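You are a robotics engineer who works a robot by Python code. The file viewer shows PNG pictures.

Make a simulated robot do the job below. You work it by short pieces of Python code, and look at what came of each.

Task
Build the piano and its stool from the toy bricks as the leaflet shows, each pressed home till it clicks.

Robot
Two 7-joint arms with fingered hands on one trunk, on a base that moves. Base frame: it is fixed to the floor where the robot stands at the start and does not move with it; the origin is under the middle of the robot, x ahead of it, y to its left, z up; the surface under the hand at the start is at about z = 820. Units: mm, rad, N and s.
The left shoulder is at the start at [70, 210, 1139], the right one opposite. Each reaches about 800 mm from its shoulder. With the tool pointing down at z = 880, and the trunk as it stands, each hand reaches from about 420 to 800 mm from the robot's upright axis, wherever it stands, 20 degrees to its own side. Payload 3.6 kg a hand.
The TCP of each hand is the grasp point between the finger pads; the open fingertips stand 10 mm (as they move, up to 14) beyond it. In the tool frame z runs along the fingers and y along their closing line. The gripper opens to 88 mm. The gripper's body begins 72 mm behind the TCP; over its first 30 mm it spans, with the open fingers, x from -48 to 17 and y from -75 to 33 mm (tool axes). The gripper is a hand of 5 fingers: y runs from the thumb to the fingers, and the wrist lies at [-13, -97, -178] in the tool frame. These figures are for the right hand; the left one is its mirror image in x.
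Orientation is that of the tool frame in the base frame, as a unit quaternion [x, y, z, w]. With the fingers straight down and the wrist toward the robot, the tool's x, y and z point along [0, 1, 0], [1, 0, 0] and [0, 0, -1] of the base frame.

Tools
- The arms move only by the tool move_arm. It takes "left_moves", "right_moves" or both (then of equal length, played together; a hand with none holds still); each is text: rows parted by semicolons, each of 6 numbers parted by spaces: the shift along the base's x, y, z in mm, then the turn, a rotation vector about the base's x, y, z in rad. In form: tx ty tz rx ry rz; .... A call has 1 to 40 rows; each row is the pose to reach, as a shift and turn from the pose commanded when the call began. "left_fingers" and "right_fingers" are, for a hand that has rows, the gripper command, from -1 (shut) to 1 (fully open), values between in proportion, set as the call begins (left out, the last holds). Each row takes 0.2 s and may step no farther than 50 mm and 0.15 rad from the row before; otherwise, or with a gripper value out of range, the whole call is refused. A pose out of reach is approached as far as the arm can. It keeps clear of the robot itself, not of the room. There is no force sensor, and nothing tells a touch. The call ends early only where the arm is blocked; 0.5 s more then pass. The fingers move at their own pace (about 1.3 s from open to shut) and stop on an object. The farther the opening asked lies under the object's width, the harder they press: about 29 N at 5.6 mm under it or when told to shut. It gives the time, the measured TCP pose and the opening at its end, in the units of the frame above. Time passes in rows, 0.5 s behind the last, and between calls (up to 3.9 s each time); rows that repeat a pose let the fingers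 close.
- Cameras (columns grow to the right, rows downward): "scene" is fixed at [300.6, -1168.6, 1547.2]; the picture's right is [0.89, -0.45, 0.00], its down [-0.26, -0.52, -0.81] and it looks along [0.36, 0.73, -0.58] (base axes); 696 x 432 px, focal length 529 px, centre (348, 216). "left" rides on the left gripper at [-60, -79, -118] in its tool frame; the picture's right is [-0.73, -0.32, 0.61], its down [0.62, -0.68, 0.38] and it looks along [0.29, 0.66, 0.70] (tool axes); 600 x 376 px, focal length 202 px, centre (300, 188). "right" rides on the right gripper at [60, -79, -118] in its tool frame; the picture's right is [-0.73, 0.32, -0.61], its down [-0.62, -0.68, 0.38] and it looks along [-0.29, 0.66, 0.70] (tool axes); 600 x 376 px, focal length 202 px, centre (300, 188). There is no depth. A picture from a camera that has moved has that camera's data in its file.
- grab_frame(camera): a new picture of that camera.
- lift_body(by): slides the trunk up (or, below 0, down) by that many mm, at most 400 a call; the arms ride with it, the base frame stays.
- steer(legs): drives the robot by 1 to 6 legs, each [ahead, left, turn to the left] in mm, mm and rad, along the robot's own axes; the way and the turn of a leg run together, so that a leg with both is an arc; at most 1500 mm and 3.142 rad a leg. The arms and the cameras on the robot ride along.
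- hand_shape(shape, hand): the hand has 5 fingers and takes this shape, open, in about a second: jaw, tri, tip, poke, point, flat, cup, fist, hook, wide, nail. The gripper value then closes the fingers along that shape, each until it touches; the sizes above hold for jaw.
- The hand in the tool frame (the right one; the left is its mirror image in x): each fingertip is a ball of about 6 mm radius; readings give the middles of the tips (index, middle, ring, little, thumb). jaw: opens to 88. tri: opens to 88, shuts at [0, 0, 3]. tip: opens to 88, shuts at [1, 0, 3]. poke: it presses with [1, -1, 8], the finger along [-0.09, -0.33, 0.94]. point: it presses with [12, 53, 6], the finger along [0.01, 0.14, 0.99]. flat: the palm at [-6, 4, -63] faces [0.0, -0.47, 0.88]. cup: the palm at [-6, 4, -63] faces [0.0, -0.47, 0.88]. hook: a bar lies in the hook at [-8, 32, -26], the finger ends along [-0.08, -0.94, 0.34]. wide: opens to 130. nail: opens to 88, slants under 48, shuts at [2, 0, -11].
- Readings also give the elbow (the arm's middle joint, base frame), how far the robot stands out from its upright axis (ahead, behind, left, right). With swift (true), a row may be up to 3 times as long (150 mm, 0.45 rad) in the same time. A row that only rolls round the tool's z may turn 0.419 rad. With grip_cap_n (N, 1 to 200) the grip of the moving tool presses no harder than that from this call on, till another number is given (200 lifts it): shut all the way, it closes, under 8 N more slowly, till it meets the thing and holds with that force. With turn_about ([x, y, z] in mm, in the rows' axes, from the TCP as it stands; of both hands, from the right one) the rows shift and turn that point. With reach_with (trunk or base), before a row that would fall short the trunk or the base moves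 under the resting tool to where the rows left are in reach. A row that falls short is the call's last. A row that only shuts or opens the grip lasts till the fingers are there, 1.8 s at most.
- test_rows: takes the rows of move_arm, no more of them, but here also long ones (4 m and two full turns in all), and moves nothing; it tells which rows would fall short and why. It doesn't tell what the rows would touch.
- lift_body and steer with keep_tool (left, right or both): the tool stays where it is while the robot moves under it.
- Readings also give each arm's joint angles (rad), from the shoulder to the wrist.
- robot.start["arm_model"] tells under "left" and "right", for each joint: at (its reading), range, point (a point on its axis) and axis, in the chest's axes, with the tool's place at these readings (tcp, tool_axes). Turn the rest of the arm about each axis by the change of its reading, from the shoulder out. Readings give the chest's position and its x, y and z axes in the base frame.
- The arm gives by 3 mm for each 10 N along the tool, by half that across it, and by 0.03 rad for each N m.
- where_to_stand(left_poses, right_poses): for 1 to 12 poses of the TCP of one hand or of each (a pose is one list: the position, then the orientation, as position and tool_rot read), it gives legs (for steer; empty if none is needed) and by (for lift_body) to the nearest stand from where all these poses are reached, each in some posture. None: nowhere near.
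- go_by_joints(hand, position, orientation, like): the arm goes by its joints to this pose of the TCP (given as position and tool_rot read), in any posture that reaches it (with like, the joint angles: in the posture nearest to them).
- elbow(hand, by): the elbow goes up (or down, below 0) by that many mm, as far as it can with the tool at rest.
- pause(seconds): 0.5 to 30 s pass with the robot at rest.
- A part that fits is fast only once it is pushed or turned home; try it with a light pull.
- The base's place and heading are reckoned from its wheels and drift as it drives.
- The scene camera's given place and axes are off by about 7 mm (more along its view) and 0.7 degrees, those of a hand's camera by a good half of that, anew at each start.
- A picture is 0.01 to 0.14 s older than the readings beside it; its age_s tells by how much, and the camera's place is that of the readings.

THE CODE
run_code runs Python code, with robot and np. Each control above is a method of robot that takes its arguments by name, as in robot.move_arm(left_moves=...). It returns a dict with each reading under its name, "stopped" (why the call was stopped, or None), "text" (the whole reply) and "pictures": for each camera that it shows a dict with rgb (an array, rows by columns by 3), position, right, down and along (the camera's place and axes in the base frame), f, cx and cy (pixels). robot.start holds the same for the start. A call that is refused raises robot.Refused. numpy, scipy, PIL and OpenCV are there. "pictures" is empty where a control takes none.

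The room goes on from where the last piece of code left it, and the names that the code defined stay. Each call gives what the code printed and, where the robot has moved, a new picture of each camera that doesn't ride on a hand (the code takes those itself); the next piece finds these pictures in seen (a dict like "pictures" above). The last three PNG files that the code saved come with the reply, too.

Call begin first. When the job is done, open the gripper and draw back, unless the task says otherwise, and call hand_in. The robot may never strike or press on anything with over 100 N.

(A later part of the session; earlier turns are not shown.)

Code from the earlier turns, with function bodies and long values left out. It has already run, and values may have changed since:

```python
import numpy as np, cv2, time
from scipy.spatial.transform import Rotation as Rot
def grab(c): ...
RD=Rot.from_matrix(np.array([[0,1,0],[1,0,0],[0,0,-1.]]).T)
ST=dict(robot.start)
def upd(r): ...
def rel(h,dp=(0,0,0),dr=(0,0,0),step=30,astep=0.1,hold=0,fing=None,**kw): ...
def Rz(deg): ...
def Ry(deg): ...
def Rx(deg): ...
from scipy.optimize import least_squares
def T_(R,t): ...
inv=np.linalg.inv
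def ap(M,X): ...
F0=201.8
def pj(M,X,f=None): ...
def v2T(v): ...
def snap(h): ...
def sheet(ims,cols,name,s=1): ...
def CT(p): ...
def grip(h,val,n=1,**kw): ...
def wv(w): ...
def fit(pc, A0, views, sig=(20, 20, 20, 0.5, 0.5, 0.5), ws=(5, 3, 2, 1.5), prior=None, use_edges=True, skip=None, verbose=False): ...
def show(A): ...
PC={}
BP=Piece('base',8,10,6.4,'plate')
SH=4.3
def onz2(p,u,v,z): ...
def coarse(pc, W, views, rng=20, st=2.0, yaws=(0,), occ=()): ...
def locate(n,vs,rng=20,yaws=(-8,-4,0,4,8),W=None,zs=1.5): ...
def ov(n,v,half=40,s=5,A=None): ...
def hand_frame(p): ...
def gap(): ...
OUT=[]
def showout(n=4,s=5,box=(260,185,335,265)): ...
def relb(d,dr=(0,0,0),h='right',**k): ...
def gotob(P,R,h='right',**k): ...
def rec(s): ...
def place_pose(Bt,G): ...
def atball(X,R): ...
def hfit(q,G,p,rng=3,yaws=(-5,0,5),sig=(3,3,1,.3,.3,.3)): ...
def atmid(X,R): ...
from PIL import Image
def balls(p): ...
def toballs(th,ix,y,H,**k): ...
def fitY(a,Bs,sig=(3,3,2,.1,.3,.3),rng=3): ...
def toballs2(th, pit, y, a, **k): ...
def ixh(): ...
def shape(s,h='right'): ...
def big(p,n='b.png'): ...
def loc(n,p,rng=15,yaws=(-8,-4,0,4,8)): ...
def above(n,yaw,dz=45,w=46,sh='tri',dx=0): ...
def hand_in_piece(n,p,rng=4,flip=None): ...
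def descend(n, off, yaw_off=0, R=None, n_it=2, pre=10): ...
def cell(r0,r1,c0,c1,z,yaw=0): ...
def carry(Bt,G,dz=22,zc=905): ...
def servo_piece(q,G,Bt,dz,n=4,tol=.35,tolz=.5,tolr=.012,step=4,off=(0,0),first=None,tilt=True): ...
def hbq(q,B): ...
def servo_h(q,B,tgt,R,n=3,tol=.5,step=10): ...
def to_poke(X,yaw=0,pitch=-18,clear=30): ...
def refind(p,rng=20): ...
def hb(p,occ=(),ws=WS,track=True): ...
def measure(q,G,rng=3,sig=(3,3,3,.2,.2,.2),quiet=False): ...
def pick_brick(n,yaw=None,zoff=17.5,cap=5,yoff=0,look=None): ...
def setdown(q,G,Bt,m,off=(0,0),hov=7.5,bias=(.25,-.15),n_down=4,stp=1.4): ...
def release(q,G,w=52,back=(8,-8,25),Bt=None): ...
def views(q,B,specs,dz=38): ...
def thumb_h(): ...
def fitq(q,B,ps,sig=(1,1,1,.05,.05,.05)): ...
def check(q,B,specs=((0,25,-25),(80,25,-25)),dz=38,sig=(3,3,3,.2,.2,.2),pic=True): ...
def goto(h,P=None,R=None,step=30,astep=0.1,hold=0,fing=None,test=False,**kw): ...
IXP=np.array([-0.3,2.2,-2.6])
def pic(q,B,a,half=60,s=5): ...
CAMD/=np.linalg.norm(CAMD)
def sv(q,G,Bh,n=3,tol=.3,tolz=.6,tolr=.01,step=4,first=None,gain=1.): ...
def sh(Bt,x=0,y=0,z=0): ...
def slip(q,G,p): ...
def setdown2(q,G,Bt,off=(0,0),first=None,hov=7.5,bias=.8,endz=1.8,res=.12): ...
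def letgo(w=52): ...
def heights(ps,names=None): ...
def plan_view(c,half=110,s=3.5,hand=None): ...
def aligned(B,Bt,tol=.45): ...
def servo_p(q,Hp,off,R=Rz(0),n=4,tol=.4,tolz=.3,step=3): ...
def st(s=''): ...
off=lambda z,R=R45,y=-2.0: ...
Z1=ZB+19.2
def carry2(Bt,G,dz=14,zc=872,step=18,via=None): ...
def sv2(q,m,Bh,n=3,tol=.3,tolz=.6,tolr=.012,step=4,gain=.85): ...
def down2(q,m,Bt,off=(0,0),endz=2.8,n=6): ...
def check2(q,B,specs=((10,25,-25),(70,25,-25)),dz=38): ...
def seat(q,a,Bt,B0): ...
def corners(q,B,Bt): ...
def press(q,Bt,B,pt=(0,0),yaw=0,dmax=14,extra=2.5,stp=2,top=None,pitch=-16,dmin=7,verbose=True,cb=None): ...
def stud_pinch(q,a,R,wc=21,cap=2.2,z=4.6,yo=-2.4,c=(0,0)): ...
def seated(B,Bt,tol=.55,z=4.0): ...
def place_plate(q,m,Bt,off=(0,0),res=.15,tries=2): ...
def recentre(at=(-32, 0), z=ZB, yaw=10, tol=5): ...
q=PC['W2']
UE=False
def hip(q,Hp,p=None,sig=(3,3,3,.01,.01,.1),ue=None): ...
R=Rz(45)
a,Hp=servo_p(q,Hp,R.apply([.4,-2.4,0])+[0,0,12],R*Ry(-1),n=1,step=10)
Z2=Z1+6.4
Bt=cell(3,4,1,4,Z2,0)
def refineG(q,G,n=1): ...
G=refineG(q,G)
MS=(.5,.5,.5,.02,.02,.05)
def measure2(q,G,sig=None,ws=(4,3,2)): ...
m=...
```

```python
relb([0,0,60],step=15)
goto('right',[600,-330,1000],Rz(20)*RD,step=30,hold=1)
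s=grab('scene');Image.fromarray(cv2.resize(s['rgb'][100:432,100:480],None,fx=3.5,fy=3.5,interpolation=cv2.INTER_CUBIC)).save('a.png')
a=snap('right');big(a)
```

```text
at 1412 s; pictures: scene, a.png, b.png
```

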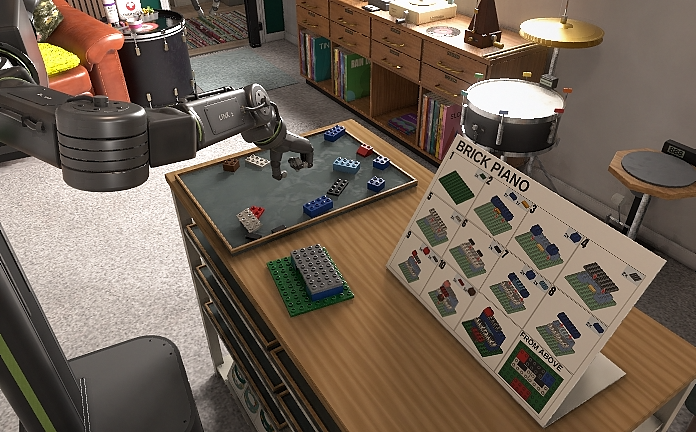

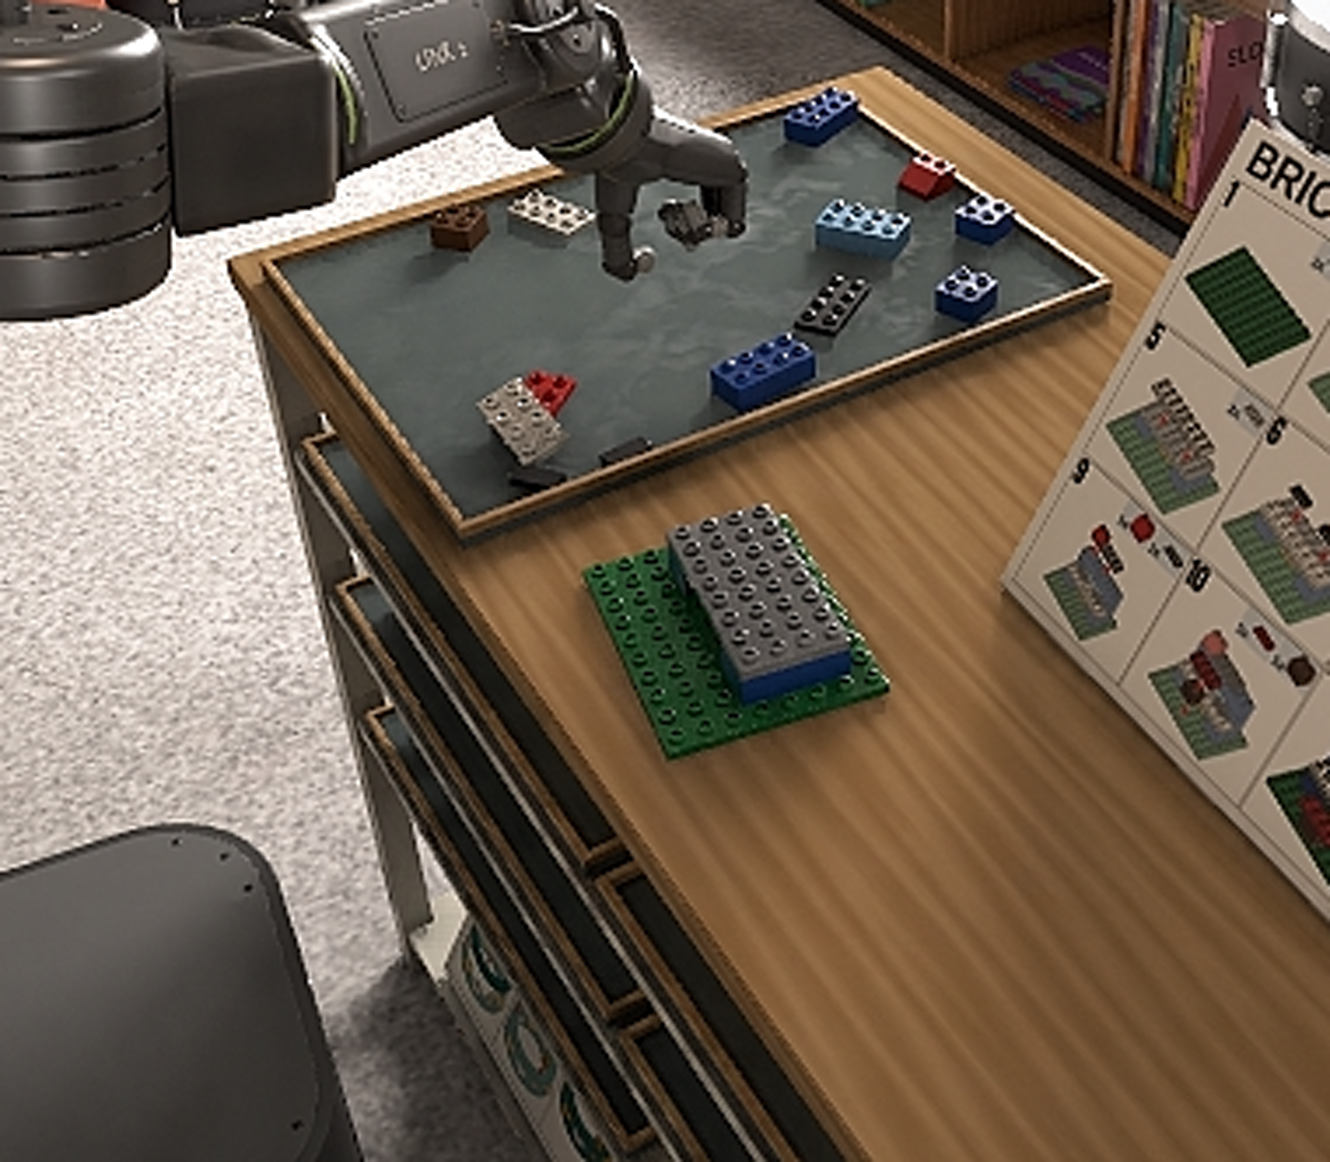

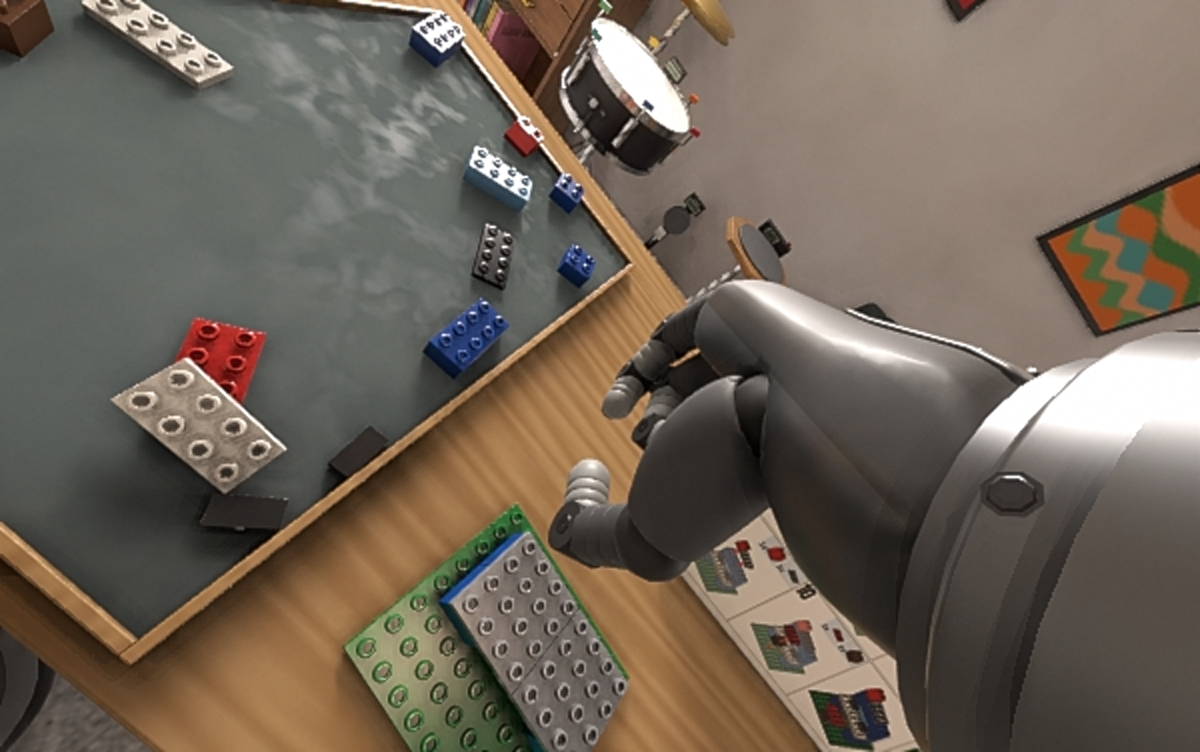

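```python
def wviews(P,specs,z=880):
    ps=[]
    for yaw,dx,dy in specs:
        goto('right',np.r_[np.array(P[:2])+Rz(yaw).apply([dx,dy,0])[:2],z],Rz(yaw)*RD,step=30,astep=.14,hold=1);ps.append(snap('right'))
    return ps
X=onz2 and None
def px2w(p,uv,z):
    T=CT(p);d=T[:3,:3]@np.array([(uv[0]-300)/F0,(uv[1]-188)/F0,1]);return T[:3,3]+d*(z-T[2,3])/d[2]
pts=[px2w(a,np.array(u)/2,840) for u in ((143,401),(180,379),(227,472),(259,449))];print(np.round(pts,1))
c=np.mean(pts,0);d=(pts[0]+pts[1]-pts[2]-pts[3]);yw=np.degrees(np.arctan2(-d[0],d[1]));print(c,yw)
ps=wviews(c,[(60,25,-20),(10,25,-20)],z=885)
V=[(x,inv(CT(x)),[]) for x in ps]
best=None
for rx in (-12,0,12):
  for ry in (-10,0,10):
    W0=T_(Rz(yw)*Rx(rx)*Ry(ry),[c[0],c[1],831]);W1_,sc=coarse(q,W0,[(x,inv(CT(x))) for x in ps],8,1.5,(-4,0,4))
    if best is None or sc>best[0]:best=(sc,W1_)
W_,inf=fit(q,best[1],V,sig=(5,5,5,.3,.3,.3),ws=(5,3,2));print(show(W_),inf);q.W=W_
sheet([ov('W2',x,60,6) for x in ps],2,'a.png')
```

```text
[[ 518.3 -195.5  840. ]
 [ 534.4 -191.   840. ]
 [ 527.1 -244.6  840. ]
 [ 543.  -241.1  840. ]]
[ 530.692 -218.067  840.   ] 9.940845495791704
[530.64 -218.65 839.48 | 9.71 -0.31 11.39] {'ne': 350, 'ns': 8, 'inl': 0.72, 'sd': array([0.082, 0.065, 0.205, 0.33 , 0.394, 0.126]), 'cost': np.float64(225.98716154554316)}
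at 1416 s; pictures: scene, a.png
```

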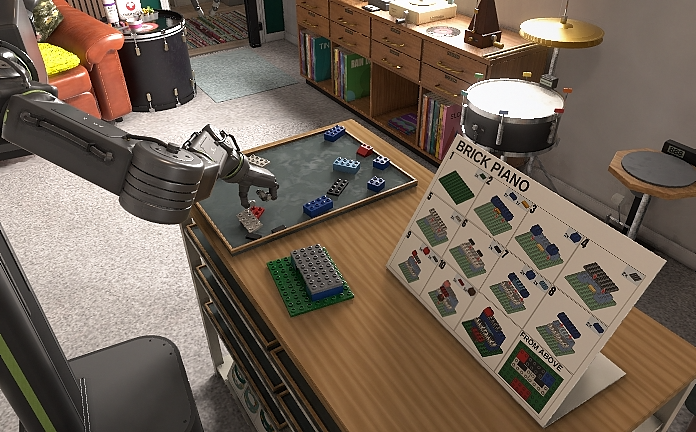

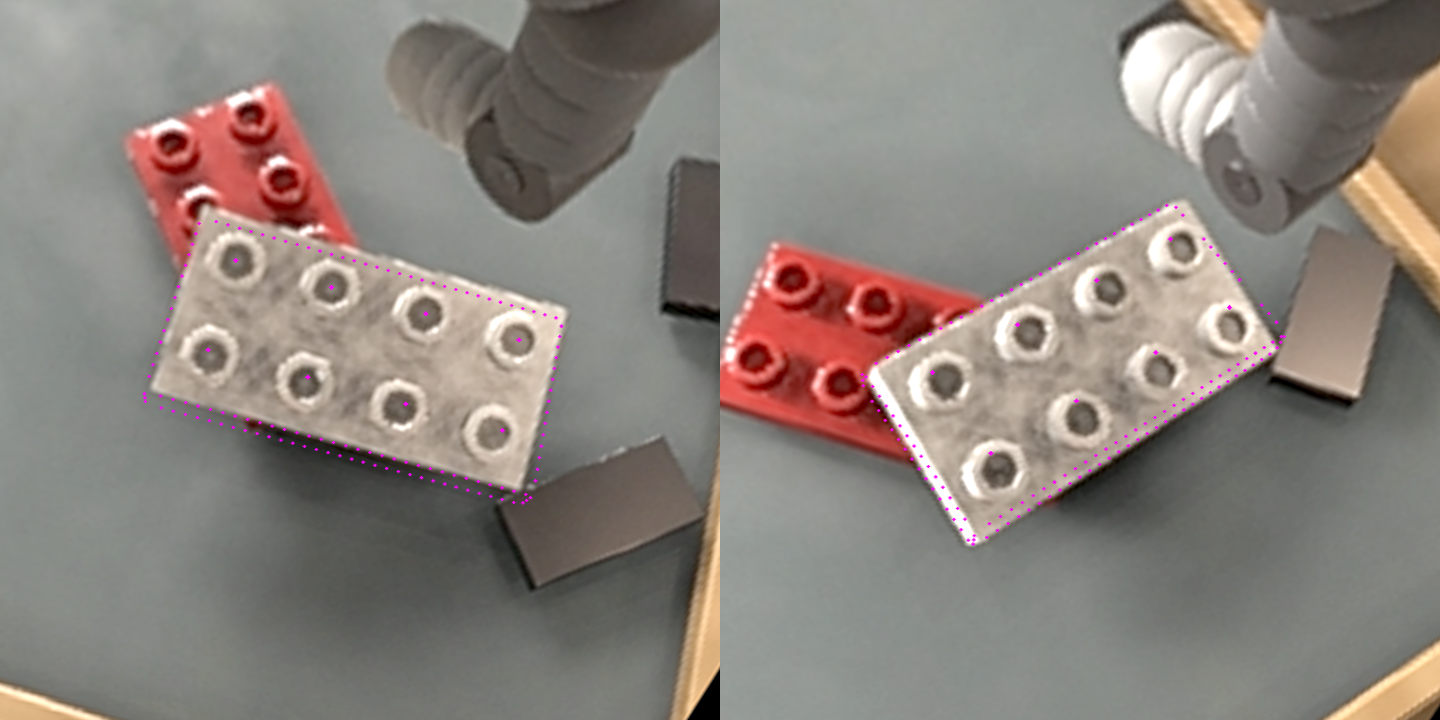

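```python
res_=[]
for rx in (0,8,16):
  for ry in (-20,-10,0):
    for z in (832,835):
        W0=T_(Rz(11)*Rx(rx)*Ry(ry),[531,-218,z])
        try:
            W0,sc=coarse(q,W0,[(x,inv(CT(x))) for x in ps],5,1.5,(0,))
            A,inf=fit(q,W0,V,sig=(5,5,5,.3,.3,.3),ws=(6,4,3,2),use_edges=False);res_.append((inf['ns']*inf['inl'],A,inf))
        except Exception as e:pass
res_.sort(key=lambda t:-t[0])
for r_ in res_[:3]:print(r_[0],show(r_[1]),r_[2]['ns'])
q.W=res_[0][1];print(ap(q.W,[[sx*q.a,sy*q.b,0] for sx in(1,-1) for sy in(1,-1)]).round(1))
for n in ('T1','T2'):
    locate(n,ps,10,zs=.5)
sheet([ov('W2',x,60,6) for x in ps],2,'a.png')
```

```text
8.0 [531.96 -218.98 837.10 | 10.35 -16.39 8.24] 8
8.0 [531.99 -219.00 837.04 | 10.31 -16.39 8.23] 8
7.52 [535.03 -217.62 835.97 | 7.80 -18.37 8.00] 8
[[ 541.  -186.   847.1]
 [ 553.2 -247.6  836.1]
 [ 510.8 -190.3  838.1]
 [ 523.  -252.   827.1]]
T1 [578.18 -269.28 826.00 | -0.00 -0.01 -73.84] sc 0.65 73 0 0.81 [0.16  0.325 0.475]
T2 [524.76 -267.53 825.91 | 0.01 0.04 45.89] sc 0.41 158 0 0.85 [0.059 0.127 0.312]
at 1416 s; pictures: a.png
```

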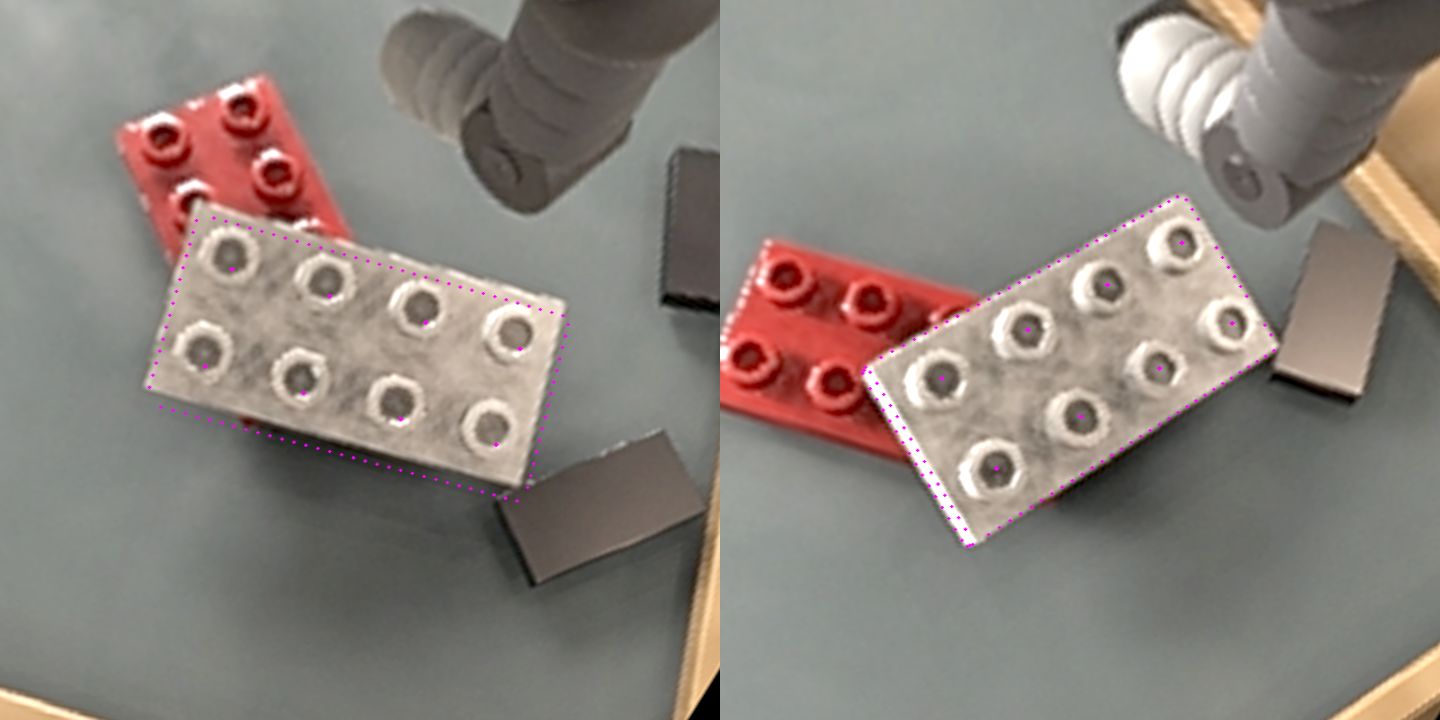

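```python
shape('poke');upd(robot.move_arm(right_moves='0 0 0 0 0 0;0 0 0 0 0 0',grip_cap_n=200))
R=Rz(10)*Ry(-10)
def wball(X,R,**k): return goto('right',np.array(X,float)-R.apply(IXP),R*RD,**k)
wball([556,-196,875],R,step=20);wball([556,-196,849.5],R,step=8,hold=1)
OUT[:]=[snap('right')]
for i in range(3):
    rel('right',[-8,0,-.7],step=2.5);OUT.append(snap('right'))
showout(2,4,(190,150,350,310))
```

```text
at 1425 s; pictures: scene, a.png
```

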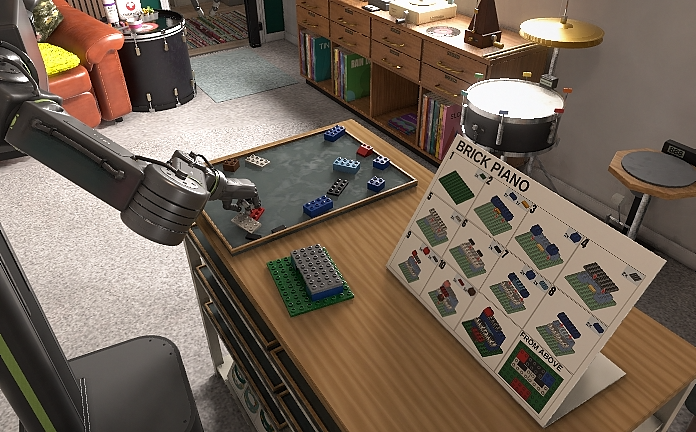

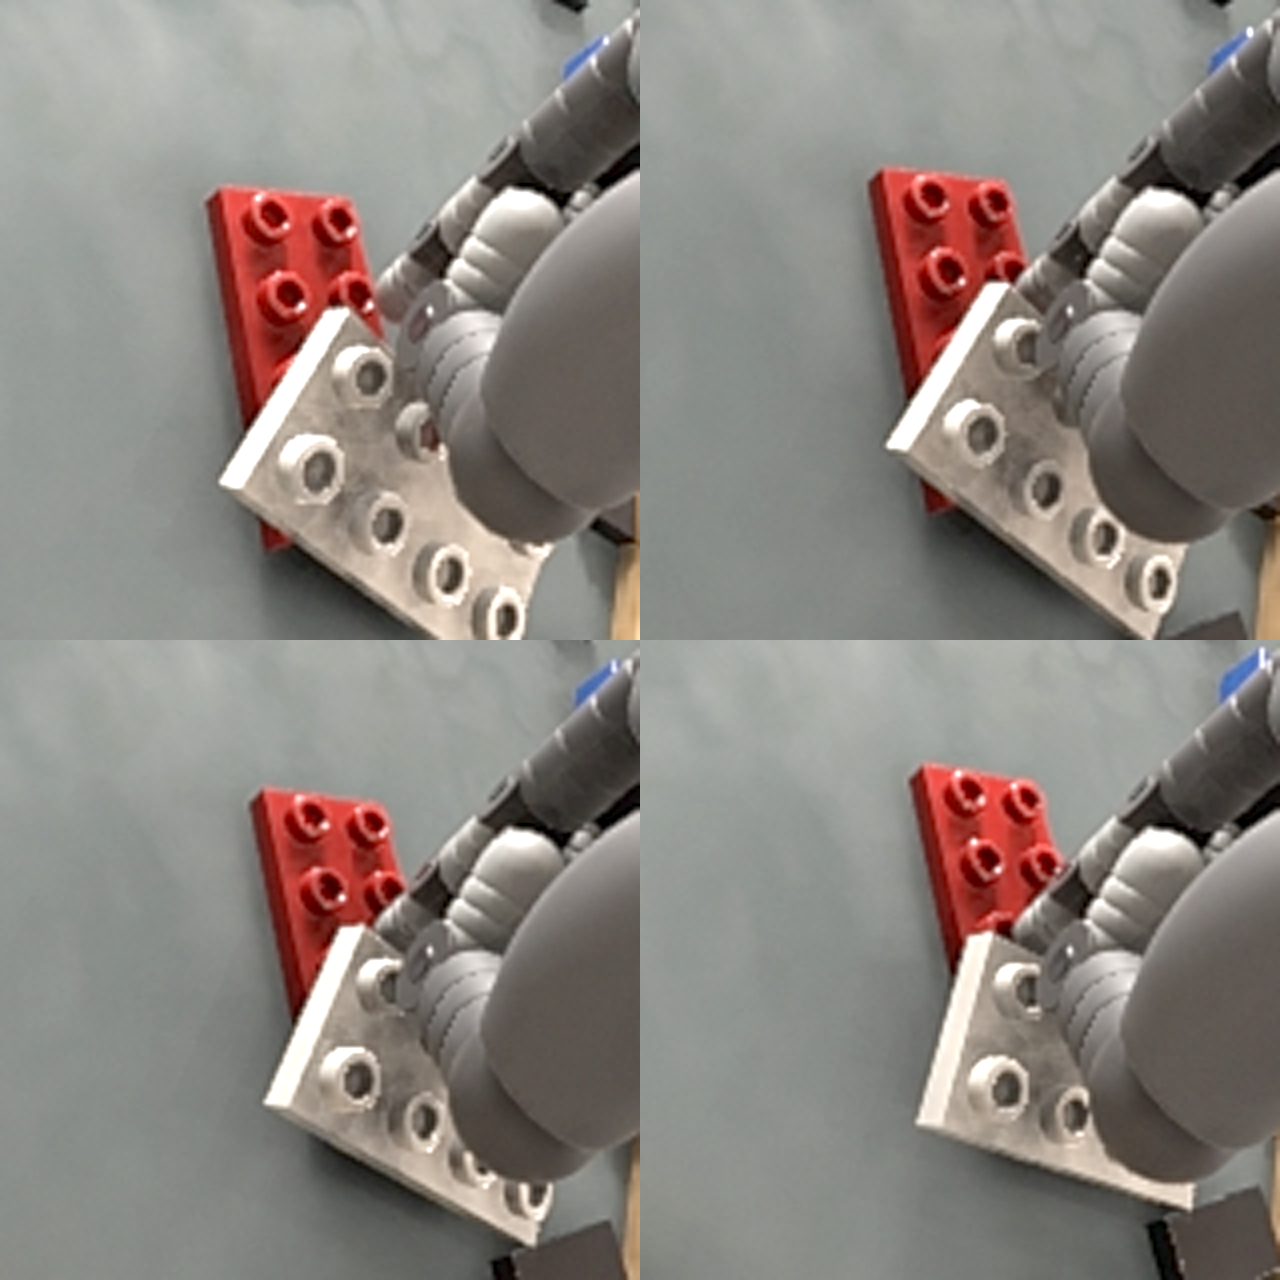

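```python
OUT.clear()
for i in range(2):
    rel('right',[-7,-2,-1.5],step=2.5);OUT.append(snap('right'))
rel('right',[0,0,30],step=10);rel('right',[25,-15,0],step=15,hold=1);OUT.append(snap('right'));a=OUT[-1]
showout(3,3,(170,150,350,330))
```

```text
at 1429 s; pictures: scene, a.png
```

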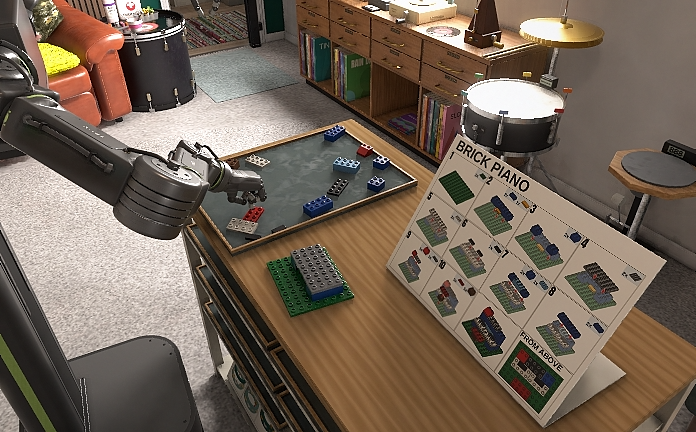

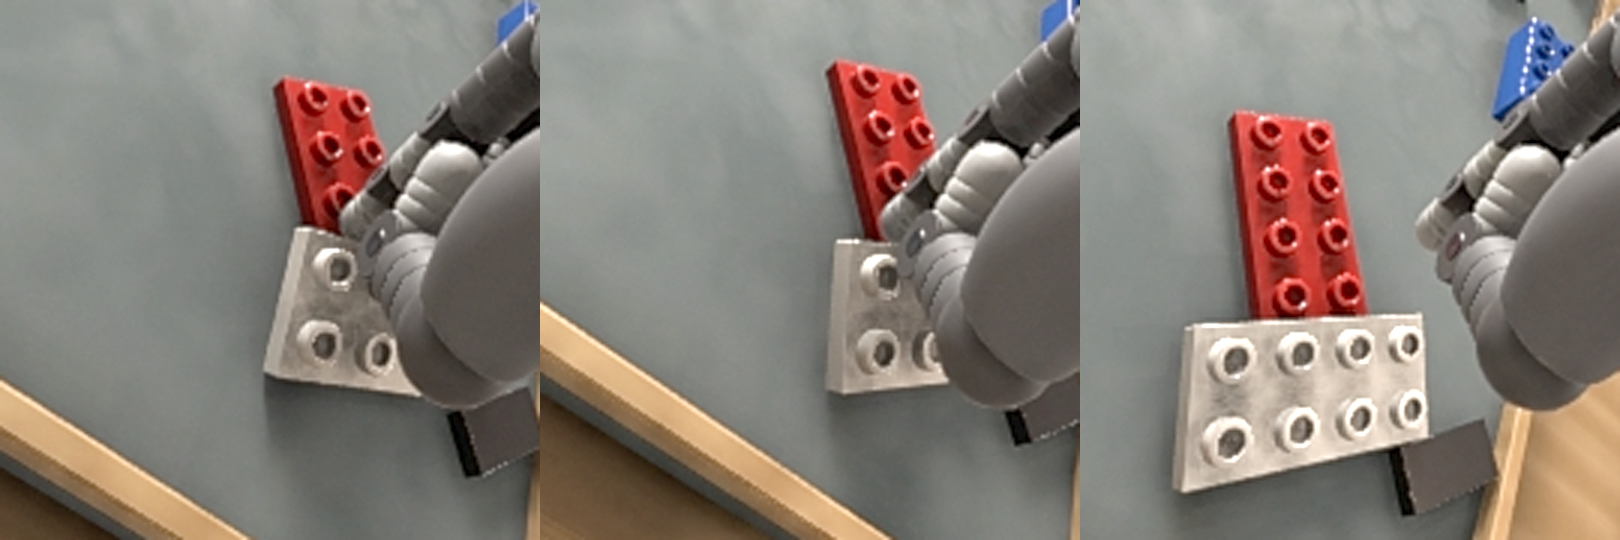

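```python
def pnp_piece(q,p,uvs,XY,W0,sig=(20,20,20,.5,.5,.5)):
    C=inv(CT(p));X=np.c_[np.array(XY,float),np.full(len(XY),q.h+SH)]
    o=least_squares(lambda v:np.r_[(pj(C@W0@v2T(v),X)-np.array(uvs)).ravel(),v/np.array(sig)*.3],np.zeros(6));W0=W0@v2T(o.x)
    return fit(q,W0,[(p,C,[])],sig=(3,3,3,.2,.2,.2),ws=(3,2),use_edges=False)
uv=lambda L:[((x-1080)/3+170,y/3+150) for x,y in L]
W_,inf=pnp_piece(q,a,uv([(1233,357),(1408,342),(1228,440),(1411,409)]),[(8,24),(8,-24),(-8,24),(-8,-24)],T_(Rz(45),[510,-225,827]));print(show(W_),inf['ns']);q.W=W_
print(ap(q.W,[[sx*q.a,sy*q.b,0] for sx in(1,-1) for sy in(1,-1)]).round(1))
rp=PC['RP'];W_,inf=pnp_piece(rp,a,uv([(1268,131),(1317,135),(1293,296),(1346,291)]),[(-8,24),(8,24),(-8,-24),(8,-24)],T_(Rz(-42),[548,-192,827]));print(show(W_),inf['ns']);rp.W=W_
```

```text
[513.32 -223.41 829.40 | 0.35 -12.29 44.07] 8
[[ 502.3 -189.7  833. ]
 [ 546.7 -235.5  832.6]
 [ 479.9 -211.3  826.2]
 [ 524.4 -257.1  825.8]]
[546.22 -192.09 825.96 | -0.13 -0.10 -41.87] 8
at 1429 s; pictures: none, as the robot has not moved
```

```python
R=Rz(20)*Ry(-16);X=ap(rp.W,[0,16,0]);X[2]=826.5+6.4+7.6
wball(X+[0,0,15],R,step=15,hold=1)
a,Hp,inf=hip(rp,inv(rp.W)@hand_frame(snap('right')));b=ap(Hp,ixh());print(b.round(1),inf['ns'])
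Rw=(hand_frame(a)@inv(Hp))[:3,:3]
rel('right',Rw@(np.array([0,16,6.4+7.8])-b),step=4,hold=1)
rel('right',Rw@np.array([0,55,0]),step=3);OUT[:]=[snap('right')]
rel('right',[0,0,30],step=8)
shape('nail');grip('right',wv(33),1)
q.W=T_(Rz(44),[513,-223,826.5]);a=above('W2',-1,dz=40,w=33,sh='nail');q.W=T_(Rz(44),[513,-223,826.5]);loc('W2',a,15);OUT.append(a)
showout(2,4,(170,150,350,330))
```

```text
[-3.  14.6 28.9] 7
W2 [512.02 -223.77 828.11 | -0.02 -0.00 44.92] sc 0.93 119 6 0.98 [0.066 0.186 0.348]
at 1443 s; pictures: scene, a.png
```

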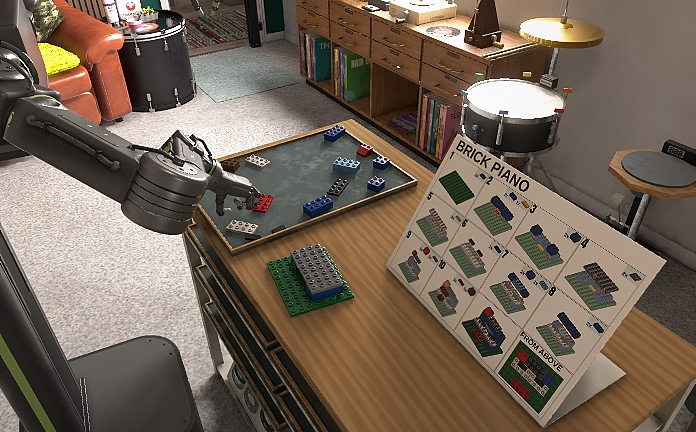

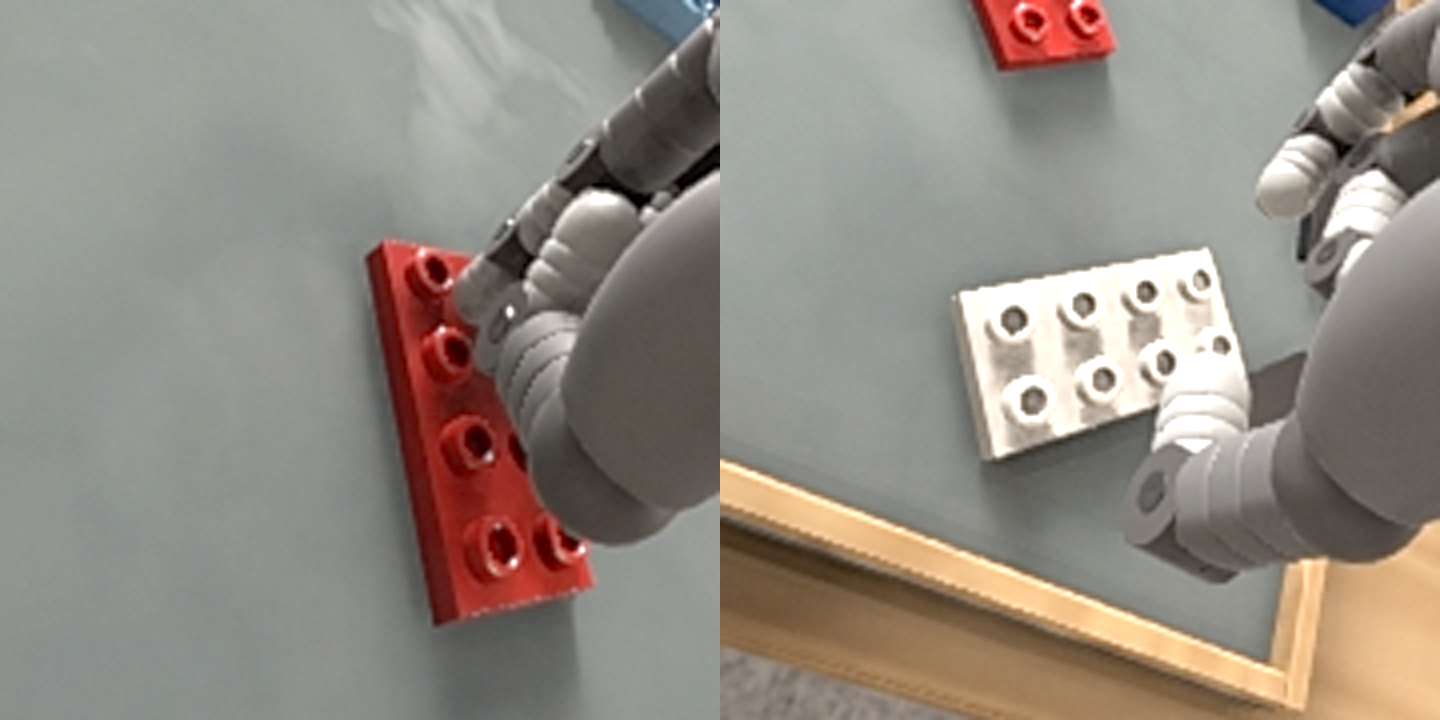

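```python
rp.W=rp.W@T_(Rz(0),[0,52,0])
G=stud_pinch(q,a,Rz(-45),wc=19,cap=1.2,z=4.4)
Hp=inv(G)
for d in ([0,40,0],[0,-30,0],[0,0,0.01],[0,0,0.01]):
    rel('right',d,step=15,hold=4);st('hold');a,Hp,inf=hip(q,Hp,sig=(3,3,3,.1,.1,.1));print(show(inv(Hp)),inf['ns'])
```

```text
[-0.02 -0.05 45.41 | 0.00 -0.27 -45.97] 6 1.0
    [-0.91 -2.87 15.72 | 0.11 -0.14 -45.07] 5 1.0
    [-0.91 -2.86 15.75 | 0.14 -0.11 -45.07] 5 1.0
    [-1.99 -1.56 7.73 | -0.07 -0.56 -44.61] 5 1.0
    [-1.12 -2.00 8.20 | 0.05 -1.04 -45.25] 5 1.0
    [-1.07 -2.11 8.07 | 0.14 -1.33 -45.23] 5 1.0
    [-1.47 -1.75 4.62 | 0.20 -1.32 -45.25] 4 1.0
close t 1447.0 w 27.8 gap 28.4 [ 1.8 19.1 -9.5] [  1.7 -22.3 -12.4]
[-2.03 2.82 -3.99 | 0.68 1.81 45.15] 4
up t 1448.4 w 22.4 gap 22.2 [  1.8  16.  -10.1] [  2.1 -19.2 -12.5]
[-2.03 2.82 -3.99 | 0.68 1.81 45.15] 0
hold t 1450.0 w 19.8 gap 19.7 [  1.8  16.  -10.1] [  1.9 -16.7 -11.1]
[-2.03 2.82 -3.99 | 0.68 1.81 45.15] 0
hold t 1451.3 w 19.8 gap 19.7 [  1.8  16.  -10.1] [  1.9 -16.7 -11.1]
[-1.42 4.22 -4.19 | -0.03 2.71 42.70] 1
hold t 1452.4 w 19.8 gap 19.7 [  1.8  16.  -10.1] [  1.9 -16.7 -11.1]
[-1.45 4.22 -4.21 | -0.08 2.68 42.73] 1
hold t 1453.5 w 19.8 gap 19.7 [  1.8  16.  -10.1] [  1.9 -16.7 -11.1]
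[-1.42 4.23 -4.20 | -0.05 2.71 42.69] 1
at 1454 s; pictures: scene, a.png
```

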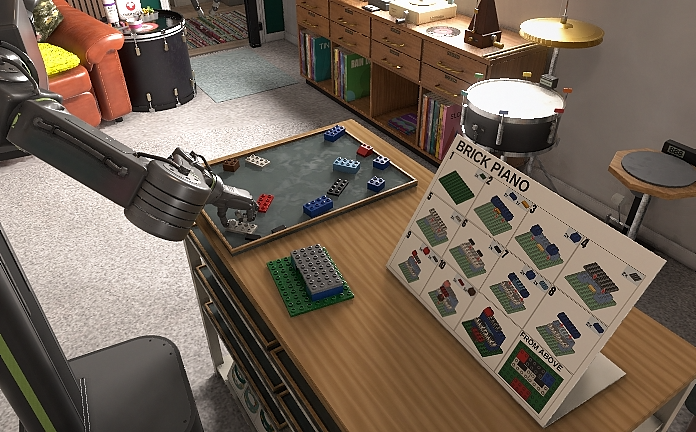

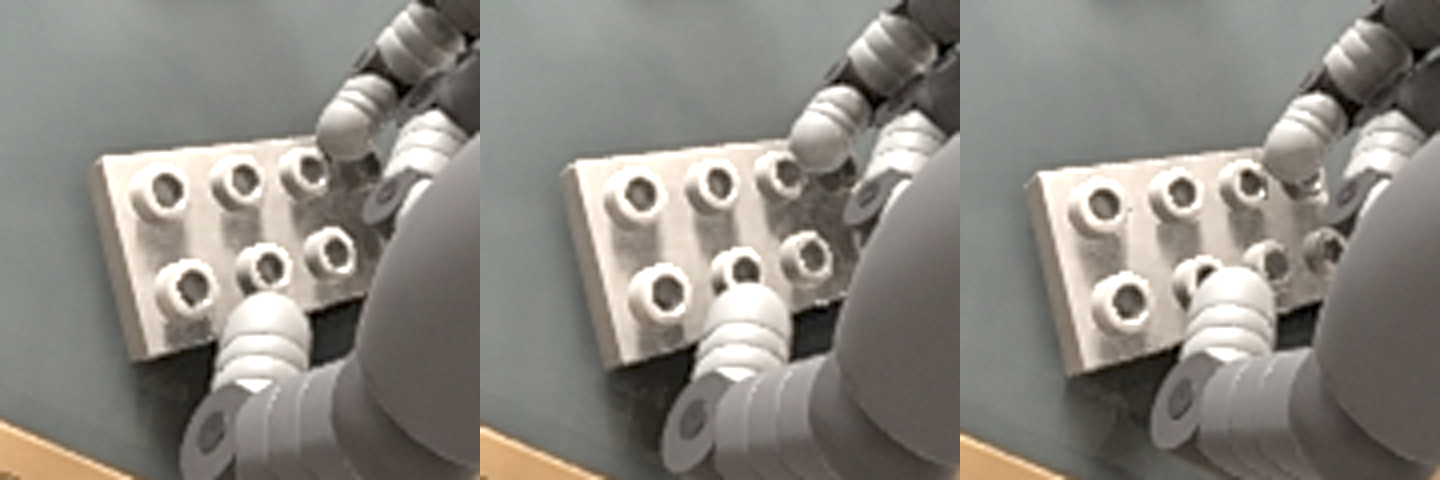

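```python
def side_pinch(q,a,R=Rz(0),wc=20,cap=2.2,z=1.3,yo=-2.2,pitch=-1):
    Rp_=R*Ry(pitch);off=lambda z:R.apply([0.4,yo,0])+[0,0,z]
    Hp=inv(q.W)@hand_frame(a)
    a,Hp=servo_p(q,Hp,off(16),Rp_,n=1,step=10)
    a,Hp=servo_p(q,Hp,off(z+3.5),Rp_,n=1)
    a,Hp=servo_p(q,Hp,off(z),Rp_,n=3)
    OUT[:]=[a]
    grip('right',wv(wc),2,grip_cap_n=cap);st('close');rel('right',[0,0,.01],hold=3);st('wait');a,Hp,inf=hip(q,Hp,sig=(3,3,3,.1,.1,.1));print(show(inv(Hp)),inf['ns']);OUT.append(a)
    rel('right',[0,0,5],step=1.5,hold=0);st('up');a,Hp,inf=hip(q,Hp,sig=(3,3,3,.1,.1,.1));print(show(inv(Hp)),inf['ns']);OUT.append(a)
    showout(3,4,(225,165,345,285));return inv(Hp),inf
def holdtest(q,G,moves=([0,30,0],[0,-30,0],[0,0,0.01],[0,0,0.01])):
    Hp=inv(G)
    for d in moves:
        rel('right',d,step=15,hold=5);st('hold');a,Hp,inf=hip(q,Hp,sig=(3,3,3,.1,.1,.1));print(show(inv(Hp)),inf['ns'])
        if inf['ns']<2 and q.kind!='tile':break
    return inv(Hp)
rel('right',[0,0,25],step=10,fing=wv(38))
a=above('W2',45,dz=35,w=38,sh='nail');loc('W2',a,15)
G,inf=side_pinch(q,a)
if inf['ns']>=3:G=holdtest(q,G)
```

```text
W2 [511.18 -224.16 827.05 | -0.10 -0.10 44.65] sc 0.95 136 6 0.86 [0.162 0.105 0.321]
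    [1.41 -0.74 41.17 | 0.23 0.17 0.32] 6 1.0
    [-0.91 -1.10 15.02 | 0.00 -0.23 0.21] 5 1.0
    [-0.84 -1.15 14.88 | -0.11 -0.50 0.16] 5 1.0
    [1.99 -2.89 4.65 | 0.20 -0.77 -0.17] 6 1.0
    [2.01 -2.87 4.64 | 0.33 -0.92 -0.14] 6 1.0
    [0.49 -1.68 2.00 | 0.08 -1.08 -0.43] 5 1.0
    [0.53 -1.82 0.90 | 0.03 -1.18 -0.32] 5 1.0
    [0.23 -2.64 0.58 | -0.08 -1.28 -0.38] 5 1.0
close t 1463.7 w 25.7 gap 27.8 [ 1.8 19.4 -9.3] [  0.5 -21.4 -11.5]
wait t 1464.6 w 25.7 gap 26.9 [ 0.7 18.5 -9.9] [  0.5 -21.4 -11.5]
[-1.43 2.42 -1.43 | 0.08 0.77 1.10] 5
up t 1465.8 w 25.7 gap 25.9 [ 1.  17.5 -9.4] [  0.5 -21.4 -11.5]
[-1.83 2.11 -1.62 | -4.55 0.20 0.76] 5
hold t 1467.3 w 25.7 gap 25.9 [ 1.  17.5 -9.4] [  0.5 -21.4 -11.5]
[-1.98 2.16 -1.49 | -5.25 0.12 0.72] 5
hold t 1468.8 w 25.7 gap 25.9 [ 1.  17.5 -9.4] [  0.5 -21.4 -11.5]
[-1.94 2.00 -1.70 | -6.23 0.25 0.50] 5
hold t 1470.1 w 25.7 gap 25.9 [ 1.  17.5 -9.4] [  0.5 -21.4 -11.5]
[-1.78 1.95 -1.83 | -6.18 0.19 0.71] 5
hold t 1471.4 w 25.7 gap 25.9 [ 1.  17.5 -9.4] [  0.5 -21.4 -11.5]
[-1.71 1.92 -1.93 | -6.21 0.10 0.68] 5
at 1471 s; pictures: scene, a.png
```

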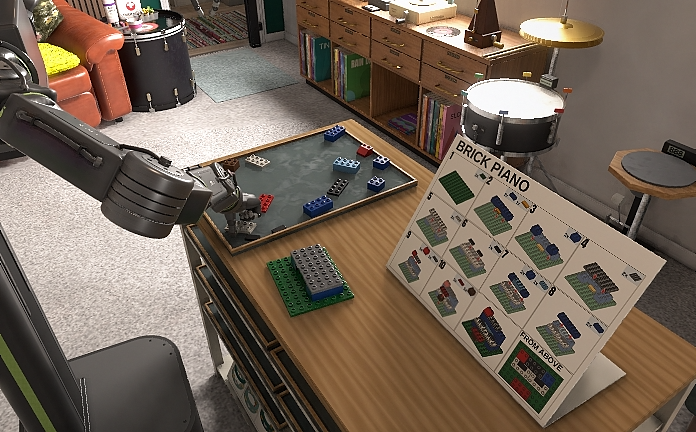

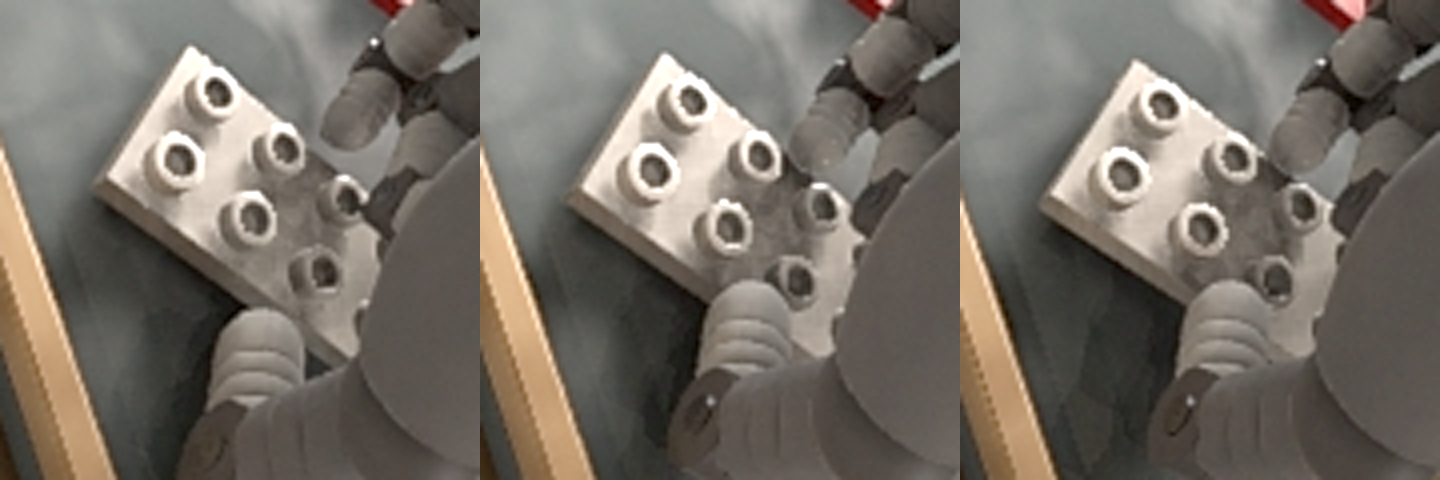

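```python
def held(q,G,tol=2.5):
    p=snap('right');C=inv(CT(p))@hand_frame(p)
    G2,inf=fit(q,G,[(p,C,[])],sig=(2,2,2,.15,.1,.1),ws=(4,3,2),use_edges=(q.kind=='tile'))
    ok=(inf['ns']>=3 and inf['inl']>.75) if q.kind!='tile' else inf['inl']>.7
    print('t %.1f gap %.1f G'%(ST['clock'],gap()),show(G2),inf['ns'],inf['inl'],'' if ok else 'LOST?');return ok,G2
Bt=cell(3,4,1,4,Z2,0)
rel('right',[0,0,22],step=8);ok,G=held(q,G)
if ok:
    P,R=place_pose(sh(Bt,z=14),G);Pw=ap(BP.W,P);Rw=Rot.from_matrix(BP.W[:3,:3])*R*RD
    goto('right',[545,-290,Pw[2]],Rz(20)*RD,step=14,astep=.07);ok,G=held(q,G)
if ok:
    P,R=place_pose(sh(Bt,z=14),G);gotob(P,R,step=16,astep=.07,hold=1);ok,G=held(q,G)
m=measure2(q,G)
sheet([pic(q,m[3],m[0],60,6)],1,'a.png')
```

```text
t 1472.5 gap 25.9 G [-1.59 1.59 -2.27 | -8.27 -0.04 0.50] 5 1.0 
t 1474.4 gap 25.9 G [-1.94 1.70 -2.09 | -9.38 0.15 0.38] 5 0.9 
t 1476.7 gap 25.9 G [-2.29 1.82 -1.91 | -10.68 0.60 0.39] 5 1.0 
t 1476.7 gap 25.9 G [-2.30 1.83 -1.90 | -10.68 0.62 0.38] 5 1.0  B [1.64 31.44 44.52 | -1.37 0.18 0.13] 35 0.96 [ 581.7 -436.2  819.    -3.1]
at 1477 s; pictures: scene, a.png
```

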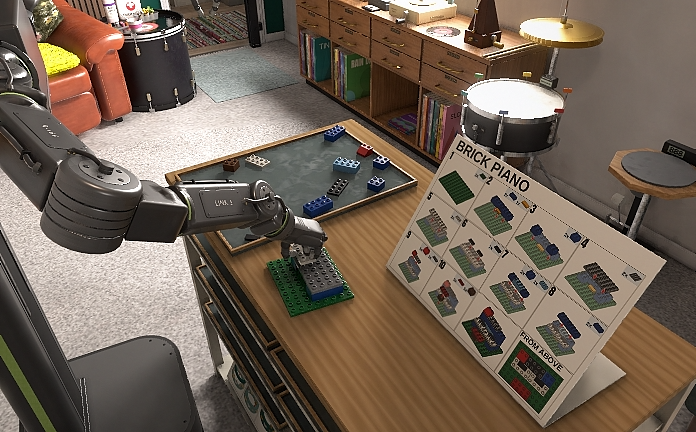

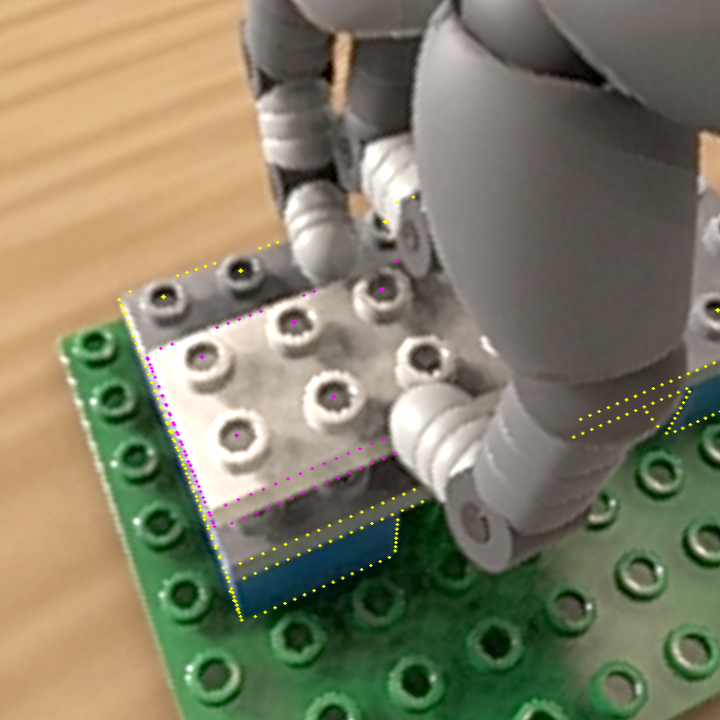

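```python
MS=(.5,.5,.5,.05,.02,.05)
m=place_plate(q,m,Bt,tries=1)
sheet([pic(q,m[3],m[0],60,6)],1,'a.png')
```

```text
t 1477.6 gap 25.9 G [-2.30 1.73 -1.98 | -11.26 0.75 0.27] 5 1.0  B [-0.27 31.73 40.15 | -0.71 0.25 0.05] 33 0.93 [ 582.6 -437.3  818.9   -3. ]
t 1478.4 gap 25.9 G [-2.29 1.64 -2.02 | -11.78 0.84 0.12] 5 1.0  B [-0.69 31.49 37.53 | -0.67 0.29 -0.02] 33 0.92 [ 582.5 -438.   820.    -3.1]
t 1478.9 gap 25.9 G [-2.31 1.59 -2.00 | -12.17 1.04 0.08] 5 1.0  B [0.32 31.97 37.81 | -0.30 0.09 -0.03] 33 0.94 [ 582.7 -437.9  818.5   -3. ]
t 1479.5 gap 25.9 G [-2.34 1.63 -1.96 | -12.16 0.86 0.15] 5 1.0  B [0.49 31.92 36.41 | -0.17 -0.18 -0.01] 34 0.91 [ 582.6 -436.4  819.2   -3.2]
t 1479.9 gap 25.9 G [-2.14 1.58 -1.74 | -12.21 1.41 0.12] 5 1.0  B [0.80 31.89 35.94 | -0.20 0.49 0.08] 34 0.91 [ 582.3 -437.9  819.7   -3.1]
t 1480.2 gap 25.9 G [-2.18 1.66 -1.89 | -12.27 0.52 -0.11] 5 1.0  B [-0.07 31.97 35.30 | -0.35 -0.30 -0.09] 35 0.89 [ 583.1 -437.9  819.9   -3.4]
SEATED
at 1480 s; pictures: scene, a.png
```

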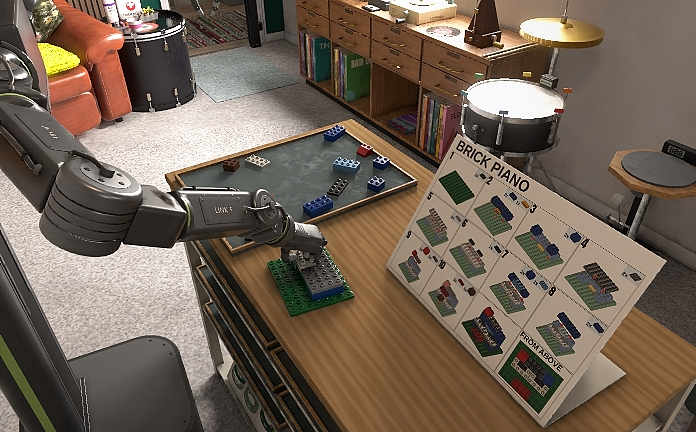

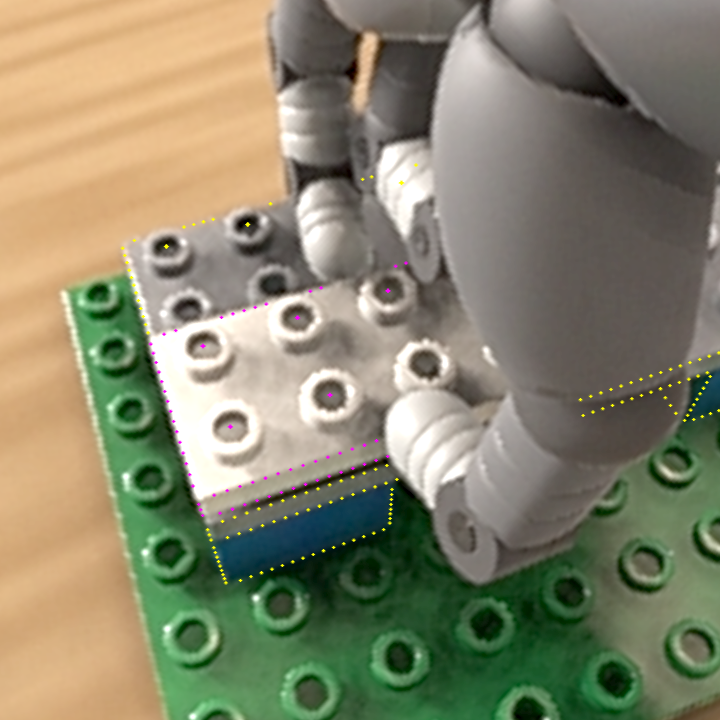

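```python
def let_plate(q,m,w=36):
    grip('right',wv(w),2);st('open');m=measure2(q,m[1],sig=(1,1,1,.05,.05,.05))
    relb([0,0,4],step=2);m=measure2(q,inv(m[2]@T_(Rz(0),[0,0,0]))@sh(m[3],z=-4),sig=(1.5,1.5,1.5,.05,.05,.05))
    relb([0,0,25],step=8);return m[3]
B=let_plate(q,m)
B=check2(q,B)
```

```text
open t 1481.4 w 35.5 gap 37.5 [  0.7  24.8 -10.7] [  0.  -25.7 -10.6]
t 1481.4 gap 37.5 G [-1.61 1.60 -0.73 | -12.15 0.16 0.31] 5 1.0  B [0.47 31.93 34.74 | -0.19 -0.78 0.28] 32 0.93 [ 583.4 -436.4  820.    -3.4]
t 1482.4 gap 37.5 G [-1.52 1.09 -4.86 | -12.12 0.42 0.11] 6 1.0  B [0.19 31.92 35.08 | -0.04 -0.50 0.18] 30 0.96 [ 583.4 -437.5  819.6   -3.4]
check [-0.14 31.96 35.31 | 0.04 -0.40 0.10] corners(++,+-,-+,--) [3.45 3.4  3.22 3.17] 16 1.0 [ 583.2 -438.2  818.6   -3.5]
at 1487 s; pictures: scene, a.png
```

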